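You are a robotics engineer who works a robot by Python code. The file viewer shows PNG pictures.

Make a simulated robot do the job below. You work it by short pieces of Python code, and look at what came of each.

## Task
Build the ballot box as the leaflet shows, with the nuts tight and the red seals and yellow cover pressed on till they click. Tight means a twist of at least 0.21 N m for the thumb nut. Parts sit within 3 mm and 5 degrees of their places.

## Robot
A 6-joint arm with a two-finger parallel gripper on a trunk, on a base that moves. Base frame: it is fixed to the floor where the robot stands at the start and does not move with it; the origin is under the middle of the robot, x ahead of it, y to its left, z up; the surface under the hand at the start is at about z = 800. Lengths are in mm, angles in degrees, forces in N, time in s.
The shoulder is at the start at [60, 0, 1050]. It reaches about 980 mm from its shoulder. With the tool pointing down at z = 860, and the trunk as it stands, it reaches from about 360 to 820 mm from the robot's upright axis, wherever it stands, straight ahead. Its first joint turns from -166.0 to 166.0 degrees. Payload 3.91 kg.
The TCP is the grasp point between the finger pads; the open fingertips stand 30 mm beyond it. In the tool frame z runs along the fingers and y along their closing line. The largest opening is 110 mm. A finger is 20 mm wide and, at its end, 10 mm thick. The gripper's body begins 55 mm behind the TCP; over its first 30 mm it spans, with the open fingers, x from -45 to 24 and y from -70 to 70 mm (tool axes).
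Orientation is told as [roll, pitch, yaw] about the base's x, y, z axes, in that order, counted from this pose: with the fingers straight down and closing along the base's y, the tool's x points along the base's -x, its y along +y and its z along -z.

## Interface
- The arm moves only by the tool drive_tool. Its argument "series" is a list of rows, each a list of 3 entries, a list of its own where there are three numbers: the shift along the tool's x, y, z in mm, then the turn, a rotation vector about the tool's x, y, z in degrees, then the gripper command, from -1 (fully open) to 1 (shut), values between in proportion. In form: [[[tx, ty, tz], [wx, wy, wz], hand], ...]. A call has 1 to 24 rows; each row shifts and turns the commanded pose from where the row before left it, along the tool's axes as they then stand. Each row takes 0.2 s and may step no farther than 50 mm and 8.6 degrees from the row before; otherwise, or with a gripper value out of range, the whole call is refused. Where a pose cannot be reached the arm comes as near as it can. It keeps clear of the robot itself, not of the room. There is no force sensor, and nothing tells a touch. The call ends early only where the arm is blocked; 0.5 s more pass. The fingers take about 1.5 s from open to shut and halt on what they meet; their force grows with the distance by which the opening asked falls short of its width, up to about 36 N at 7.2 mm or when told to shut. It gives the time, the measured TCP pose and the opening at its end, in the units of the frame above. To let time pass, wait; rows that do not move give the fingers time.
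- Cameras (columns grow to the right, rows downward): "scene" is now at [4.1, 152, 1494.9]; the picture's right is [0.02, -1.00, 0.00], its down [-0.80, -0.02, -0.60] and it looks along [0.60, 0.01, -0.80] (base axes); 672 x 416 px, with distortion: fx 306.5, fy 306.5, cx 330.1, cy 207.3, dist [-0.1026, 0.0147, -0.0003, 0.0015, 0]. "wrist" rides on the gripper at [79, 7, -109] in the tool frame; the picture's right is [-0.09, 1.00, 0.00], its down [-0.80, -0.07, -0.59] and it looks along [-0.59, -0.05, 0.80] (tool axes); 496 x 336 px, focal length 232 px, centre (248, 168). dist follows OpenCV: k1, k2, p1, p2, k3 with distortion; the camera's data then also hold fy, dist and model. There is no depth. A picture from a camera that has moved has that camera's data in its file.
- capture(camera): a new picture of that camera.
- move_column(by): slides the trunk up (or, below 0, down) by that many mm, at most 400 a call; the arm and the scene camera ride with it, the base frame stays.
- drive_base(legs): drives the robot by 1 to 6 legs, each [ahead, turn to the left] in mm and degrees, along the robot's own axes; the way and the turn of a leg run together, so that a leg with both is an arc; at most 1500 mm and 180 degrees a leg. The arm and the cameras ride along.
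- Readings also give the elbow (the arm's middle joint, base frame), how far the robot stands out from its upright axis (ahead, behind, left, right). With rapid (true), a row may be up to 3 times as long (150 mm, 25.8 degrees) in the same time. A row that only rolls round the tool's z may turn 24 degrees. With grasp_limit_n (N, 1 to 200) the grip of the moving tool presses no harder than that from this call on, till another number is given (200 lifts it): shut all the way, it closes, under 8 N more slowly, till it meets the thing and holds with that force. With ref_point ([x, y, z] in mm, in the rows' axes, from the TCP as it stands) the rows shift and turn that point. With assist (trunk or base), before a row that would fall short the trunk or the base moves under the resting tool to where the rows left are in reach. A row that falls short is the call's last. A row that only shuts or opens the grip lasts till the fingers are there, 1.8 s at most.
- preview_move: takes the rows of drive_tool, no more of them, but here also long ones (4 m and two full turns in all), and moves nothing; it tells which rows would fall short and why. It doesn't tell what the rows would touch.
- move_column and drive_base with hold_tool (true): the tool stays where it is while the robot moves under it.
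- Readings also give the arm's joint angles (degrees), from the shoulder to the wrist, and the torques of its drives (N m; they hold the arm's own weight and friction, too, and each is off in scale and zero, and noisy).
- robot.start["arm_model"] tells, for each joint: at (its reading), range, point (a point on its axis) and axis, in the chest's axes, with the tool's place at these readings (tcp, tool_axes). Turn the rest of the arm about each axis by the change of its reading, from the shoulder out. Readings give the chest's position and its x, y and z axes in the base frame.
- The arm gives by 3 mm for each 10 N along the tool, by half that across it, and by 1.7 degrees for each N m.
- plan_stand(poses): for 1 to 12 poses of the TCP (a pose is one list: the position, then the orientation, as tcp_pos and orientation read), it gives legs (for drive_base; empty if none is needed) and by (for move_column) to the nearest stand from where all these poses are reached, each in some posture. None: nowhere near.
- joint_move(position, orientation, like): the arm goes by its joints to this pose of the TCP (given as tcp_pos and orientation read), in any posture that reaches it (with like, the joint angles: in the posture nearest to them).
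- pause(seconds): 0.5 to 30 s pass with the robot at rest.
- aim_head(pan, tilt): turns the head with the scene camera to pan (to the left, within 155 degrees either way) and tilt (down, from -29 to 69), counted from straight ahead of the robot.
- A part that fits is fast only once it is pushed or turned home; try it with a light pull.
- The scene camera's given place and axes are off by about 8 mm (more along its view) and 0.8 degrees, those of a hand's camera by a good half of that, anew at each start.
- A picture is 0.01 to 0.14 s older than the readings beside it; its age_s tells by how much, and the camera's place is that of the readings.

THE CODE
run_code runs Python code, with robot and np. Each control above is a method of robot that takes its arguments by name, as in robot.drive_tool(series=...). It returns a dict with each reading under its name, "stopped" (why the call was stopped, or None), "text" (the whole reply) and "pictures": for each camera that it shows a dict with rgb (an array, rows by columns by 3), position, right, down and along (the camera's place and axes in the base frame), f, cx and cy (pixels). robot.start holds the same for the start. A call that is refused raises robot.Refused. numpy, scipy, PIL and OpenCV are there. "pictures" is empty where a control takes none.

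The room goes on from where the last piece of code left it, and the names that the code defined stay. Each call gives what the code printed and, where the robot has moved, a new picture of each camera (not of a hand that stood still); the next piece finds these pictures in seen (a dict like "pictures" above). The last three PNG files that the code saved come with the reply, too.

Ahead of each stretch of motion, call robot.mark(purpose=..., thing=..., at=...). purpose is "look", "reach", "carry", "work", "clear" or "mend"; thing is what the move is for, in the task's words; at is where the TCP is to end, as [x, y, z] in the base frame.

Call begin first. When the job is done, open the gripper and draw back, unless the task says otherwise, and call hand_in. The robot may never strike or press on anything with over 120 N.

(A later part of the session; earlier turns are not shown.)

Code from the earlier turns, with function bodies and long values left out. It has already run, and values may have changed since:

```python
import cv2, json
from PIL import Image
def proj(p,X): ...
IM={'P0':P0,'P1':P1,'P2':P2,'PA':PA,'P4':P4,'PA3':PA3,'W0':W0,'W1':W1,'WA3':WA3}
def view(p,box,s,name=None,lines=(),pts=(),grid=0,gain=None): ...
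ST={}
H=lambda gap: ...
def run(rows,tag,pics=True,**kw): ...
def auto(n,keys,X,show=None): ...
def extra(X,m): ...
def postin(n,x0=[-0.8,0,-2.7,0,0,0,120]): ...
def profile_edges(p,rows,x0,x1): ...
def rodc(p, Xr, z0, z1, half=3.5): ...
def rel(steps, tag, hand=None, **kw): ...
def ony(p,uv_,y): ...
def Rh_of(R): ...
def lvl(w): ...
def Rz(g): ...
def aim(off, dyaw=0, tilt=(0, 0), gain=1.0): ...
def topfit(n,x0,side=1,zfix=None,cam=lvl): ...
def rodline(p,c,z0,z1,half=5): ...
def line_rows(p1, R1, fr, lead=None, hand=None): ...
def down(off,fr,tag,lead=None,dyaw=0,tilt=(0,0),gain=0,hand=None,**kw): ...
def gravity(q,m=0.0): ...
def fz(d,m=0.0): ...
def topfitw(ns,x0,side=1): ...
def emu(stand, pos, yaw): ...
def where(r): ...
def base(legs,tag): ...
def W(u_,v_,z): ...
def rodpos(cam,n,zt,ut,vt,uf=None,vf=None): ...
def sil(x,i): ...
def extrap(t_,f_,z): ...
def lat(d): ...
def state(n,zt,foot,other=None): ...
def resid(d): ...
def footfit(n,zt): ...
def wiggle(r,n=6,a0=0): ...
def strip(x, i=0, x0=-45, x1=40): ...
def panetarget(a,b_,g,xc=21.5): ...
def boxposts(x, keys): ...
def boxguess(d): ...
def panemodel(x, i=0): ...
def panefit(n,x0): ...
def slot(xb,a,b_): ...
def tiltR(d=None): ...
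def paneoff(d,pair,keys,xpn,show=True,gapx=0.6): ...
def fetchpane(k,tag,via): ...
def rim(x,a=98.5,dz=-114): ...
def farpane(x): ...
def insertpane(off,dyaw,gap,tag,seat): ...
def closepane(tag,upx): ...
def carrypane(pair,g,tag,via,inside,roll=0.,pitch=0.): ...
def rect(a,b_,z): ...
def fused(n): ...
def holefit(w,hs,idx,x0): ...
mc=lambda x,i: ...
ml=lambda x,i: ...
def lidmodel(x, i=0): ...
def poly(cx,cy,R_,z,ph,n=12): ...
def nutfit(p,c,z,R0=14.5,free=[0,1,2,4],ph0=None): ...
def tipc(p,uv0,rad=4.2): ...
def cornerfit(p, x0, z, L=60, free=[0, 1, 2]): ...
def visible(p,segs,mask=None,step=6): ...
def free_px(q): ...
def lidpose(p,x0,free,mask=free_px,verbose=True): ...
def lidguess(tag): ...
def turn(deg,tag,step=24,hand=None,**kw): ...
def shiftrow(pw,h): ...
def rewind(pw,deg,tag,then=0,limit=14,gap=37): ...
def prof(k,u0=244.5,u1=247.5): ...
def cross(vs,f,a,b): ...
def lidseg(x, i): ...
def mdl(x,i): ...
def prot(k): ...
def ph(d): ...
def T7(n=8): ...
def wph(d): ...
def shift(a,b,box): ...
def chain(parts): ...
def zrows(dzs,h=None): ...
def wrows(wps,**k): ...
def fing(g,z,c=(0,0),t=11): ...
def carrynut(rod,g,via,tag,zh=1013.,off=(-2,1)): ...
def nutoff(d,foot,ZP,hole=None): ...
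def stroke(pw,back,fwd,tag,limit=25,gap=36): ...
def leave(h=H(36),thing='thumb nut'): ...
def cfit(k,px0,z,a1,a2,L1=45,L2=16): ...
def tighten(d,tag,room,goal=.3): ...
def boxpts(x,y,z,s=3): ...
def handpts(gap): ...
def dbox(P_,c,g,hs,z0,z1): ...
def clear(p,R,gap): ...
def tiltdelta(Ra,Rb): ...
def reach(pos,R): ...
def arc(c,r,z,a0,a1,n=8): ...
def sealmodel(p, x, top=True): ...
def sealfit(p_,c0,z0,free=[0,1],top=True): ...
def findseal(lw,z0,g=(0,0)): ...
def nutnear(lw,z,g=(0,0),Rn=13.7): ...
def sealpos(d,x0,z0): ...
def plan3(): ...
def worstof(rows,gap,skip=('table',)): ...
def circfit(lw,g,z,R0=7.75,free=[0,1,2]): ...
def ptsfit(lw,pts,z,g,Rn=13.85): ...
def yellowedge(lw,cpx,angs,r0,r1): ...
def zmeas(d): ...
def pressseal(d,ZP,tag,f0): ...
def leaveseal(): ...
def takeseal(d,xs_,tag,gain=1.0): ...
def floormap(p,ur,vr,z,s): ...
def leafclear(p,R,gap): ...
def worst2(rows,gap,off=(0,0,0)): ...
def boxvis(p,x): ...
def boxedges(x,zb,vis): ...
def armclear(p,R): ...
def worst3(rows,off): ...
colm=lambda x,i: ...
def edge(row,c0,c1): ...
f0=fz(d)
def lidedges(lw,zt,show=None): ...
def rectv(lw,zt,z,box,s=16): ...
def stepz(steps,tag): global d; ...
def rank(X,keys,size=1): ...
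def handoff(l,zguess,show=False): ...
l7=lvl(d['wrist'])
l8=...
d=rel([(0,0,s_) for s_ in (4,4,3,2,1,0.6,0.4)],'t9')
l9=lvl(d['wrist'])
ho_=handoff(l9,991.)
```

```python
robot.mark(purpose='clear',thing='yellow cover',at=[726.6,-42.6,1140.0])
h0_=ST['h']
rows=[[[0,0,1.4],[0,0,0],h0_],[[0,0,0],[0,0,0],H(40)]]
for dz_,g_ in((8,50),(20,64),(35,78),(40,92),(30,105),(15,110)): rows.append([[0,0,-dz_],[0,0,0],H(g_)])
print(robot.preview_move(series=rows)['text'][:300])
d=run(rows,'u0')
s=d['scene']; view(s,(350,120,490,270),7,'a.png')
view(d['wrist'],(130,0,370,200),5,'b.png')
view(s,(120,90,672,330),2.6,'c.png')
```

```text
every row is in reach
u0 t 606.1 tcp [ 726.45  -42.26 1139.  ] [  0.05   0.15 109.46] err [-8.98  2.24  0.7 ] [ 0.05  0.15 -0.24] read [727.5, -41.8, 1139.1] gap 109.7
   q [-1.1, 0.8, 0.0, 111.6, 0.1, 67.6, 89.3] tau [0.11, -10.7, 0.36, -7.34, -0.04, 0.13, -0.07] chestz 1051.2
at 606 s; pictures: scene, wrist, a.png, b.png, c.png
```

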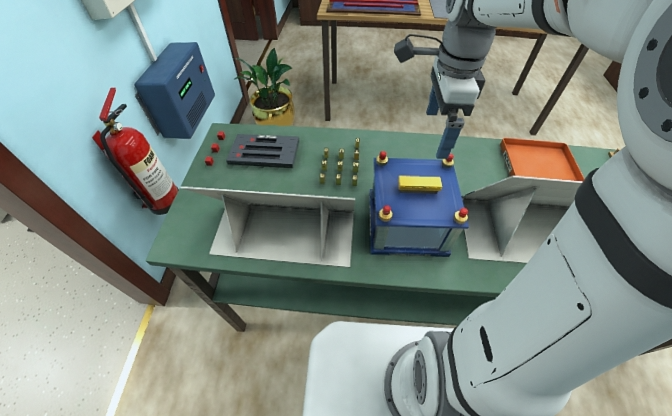

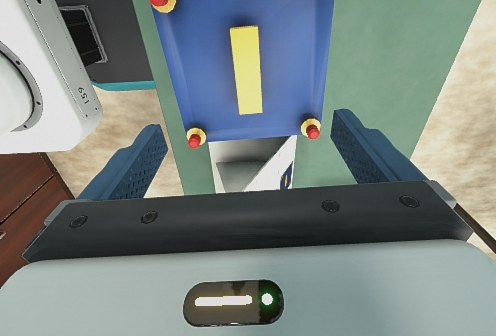

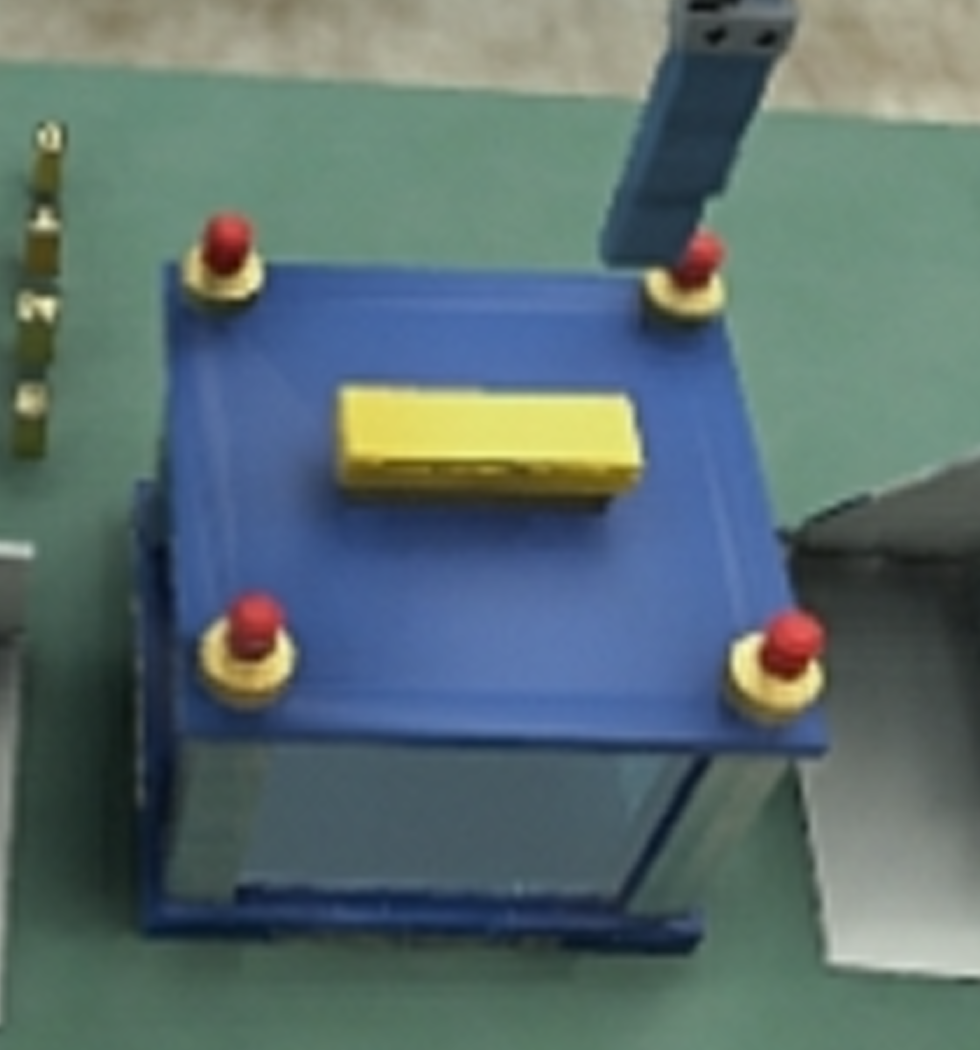

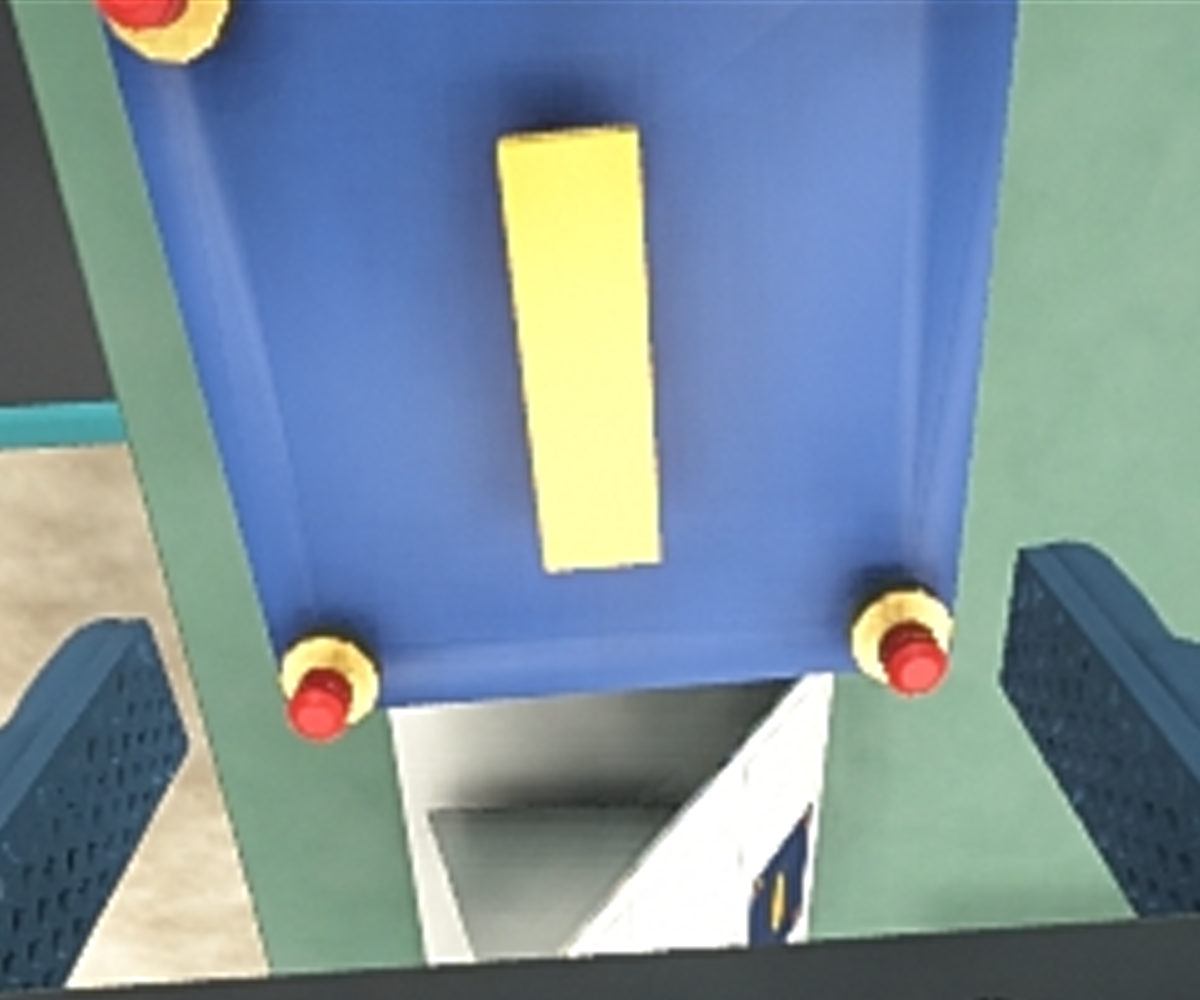

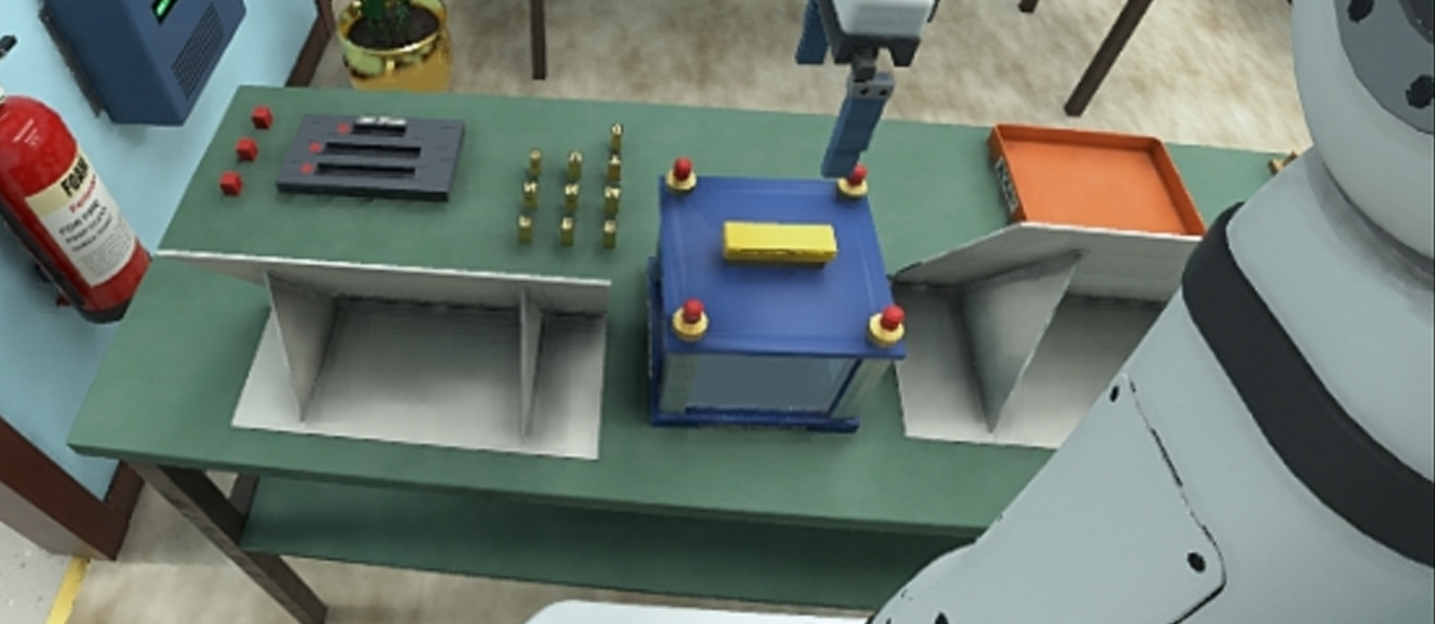

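```python
def rowedge(p,c0,c1,r0,r1):
    im=p['rgb'].astype(float); y=(im[...,0]+im[...,1])/2-im[...,2]; pr=y[r0:r1,c0:c1].mean(1)
    lo,hi=pr[:2].mean(),pr[-2:].mean(); return r0+((hi-pr)/(hi-lo)).sum()
for k in('t7s','t8_0s','t8_5s','t9s','u0s'):
    p=IM[k]; print(k,'cover far edge',round(rowedge(p,401,416,171,181),2),'nut ref',round(rowedge(p,380,382,203,217),2))
print('px per mm up',(proj(s,np.array([715,-80,973.]))-proj(s,np.array([715,-80,972.]))).round(2))
Image.fromarray(np.hstack([view(IM[k],(392,165,448,200),9) for k in('t7s','t9s','u0s')])).save('a.png')
```

```text
t7s cover far edge 175.78 nut ref 209.74
t8_0s cover far edge 175.84 nut ref 209.65
t8_5s cover far edge 176.0 nut ref 208.91
t9s cover far edge 176.2 nut ref 209.76
u0s cover far edge 176.0 nut ref 209.52
px per mm up [[ 0.08 -0.29]]
at 606 s; pictures: a.png
```

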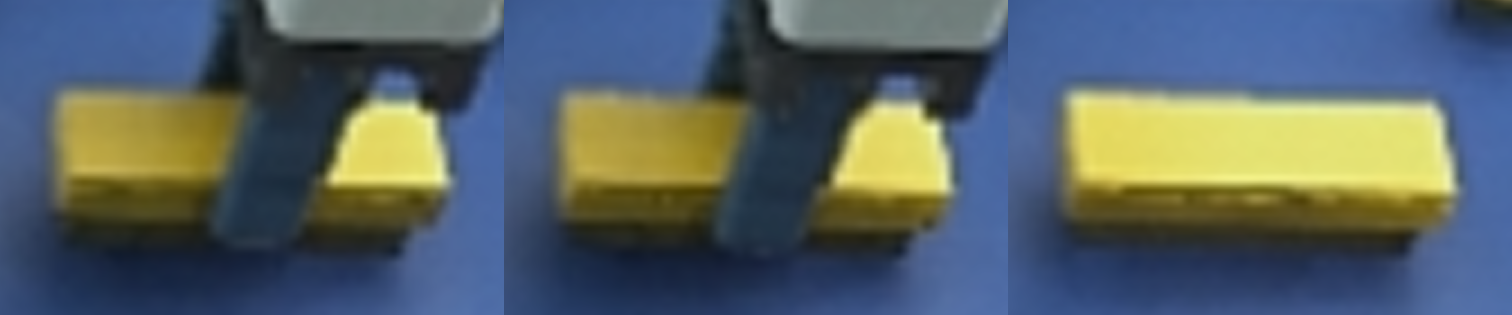

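```python
def lin(p): 
    im=(p['rgb'].astype(np.float32)/255)
    return im
def reg(a,b,box):
    x0,y0,x1,y1=box; M=np.eye(2,3,dtype=np.float32); M[0,2]=x0; M[1,2]=y0
    f=lambda p:(lambda im:np.ascontiguousarray(im[...,0]+im[...,1]-im[...,2]))(lin(p))
    cc_,M=cv2.findTransformECC(f(a)[y0:y1,x0:x1].copy(),f(b),M,cv2.MOTION_TRANSLATION,(3,100,1e-6),None,3)
    return np.array([M[0,2]-x0,M[1,2]-y0]),cc_
ref=IM['t9s']
for k in('t5s','t7s','t8_0s','t8_2s','t8_5s','u0s'):
    n_=np.mean([reg(ref,IM[k],b_)[0] for b_ in((375,200,397,225),(450,203,472,227),(372,146,392,168))],0)
    a_,ca=reg(ref,IM[k],(394,182,414,195)); b_,cb=reg(ref,IM[k],(433,183,446,195))
    print(k,'nuts',n_.round(2),'cover up (mm) left',round(-(a_-n_)[1]/0.29,2),'right',round(-(b_-n_)[1]/0.29,2),round(ca,3),round(cb,3))
```

```text
t5s nuts [ 0.06 -0.04] cover up (mm) left 2.41 right 3.48 0.997 0.998
t7s nuts [-0.02  0.01] cover up (mm) left 1.46 right 3.12 0.999 0.998
t8_0s nuts [-0.01 -0.02] cover up (mm) left 0.72 right 2.18 0.999 0.998
t8_2s nuts [ 0.01 -0.07] cover up (mm) left -0.06 right -0.44 0.999 0.999
t8_5s nuts [-0.02 -0.29] cover up (mm) left 0.77 right -0.49 0.997 0.999
u0s nuts [-0.02 -0.11] cover up (mm) left -0.2 right -2.01 0.998 0.998
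at 606 s; pictures: none, as the robot has not moved
```

Request:
hand_in()

```text
Handed in.
```

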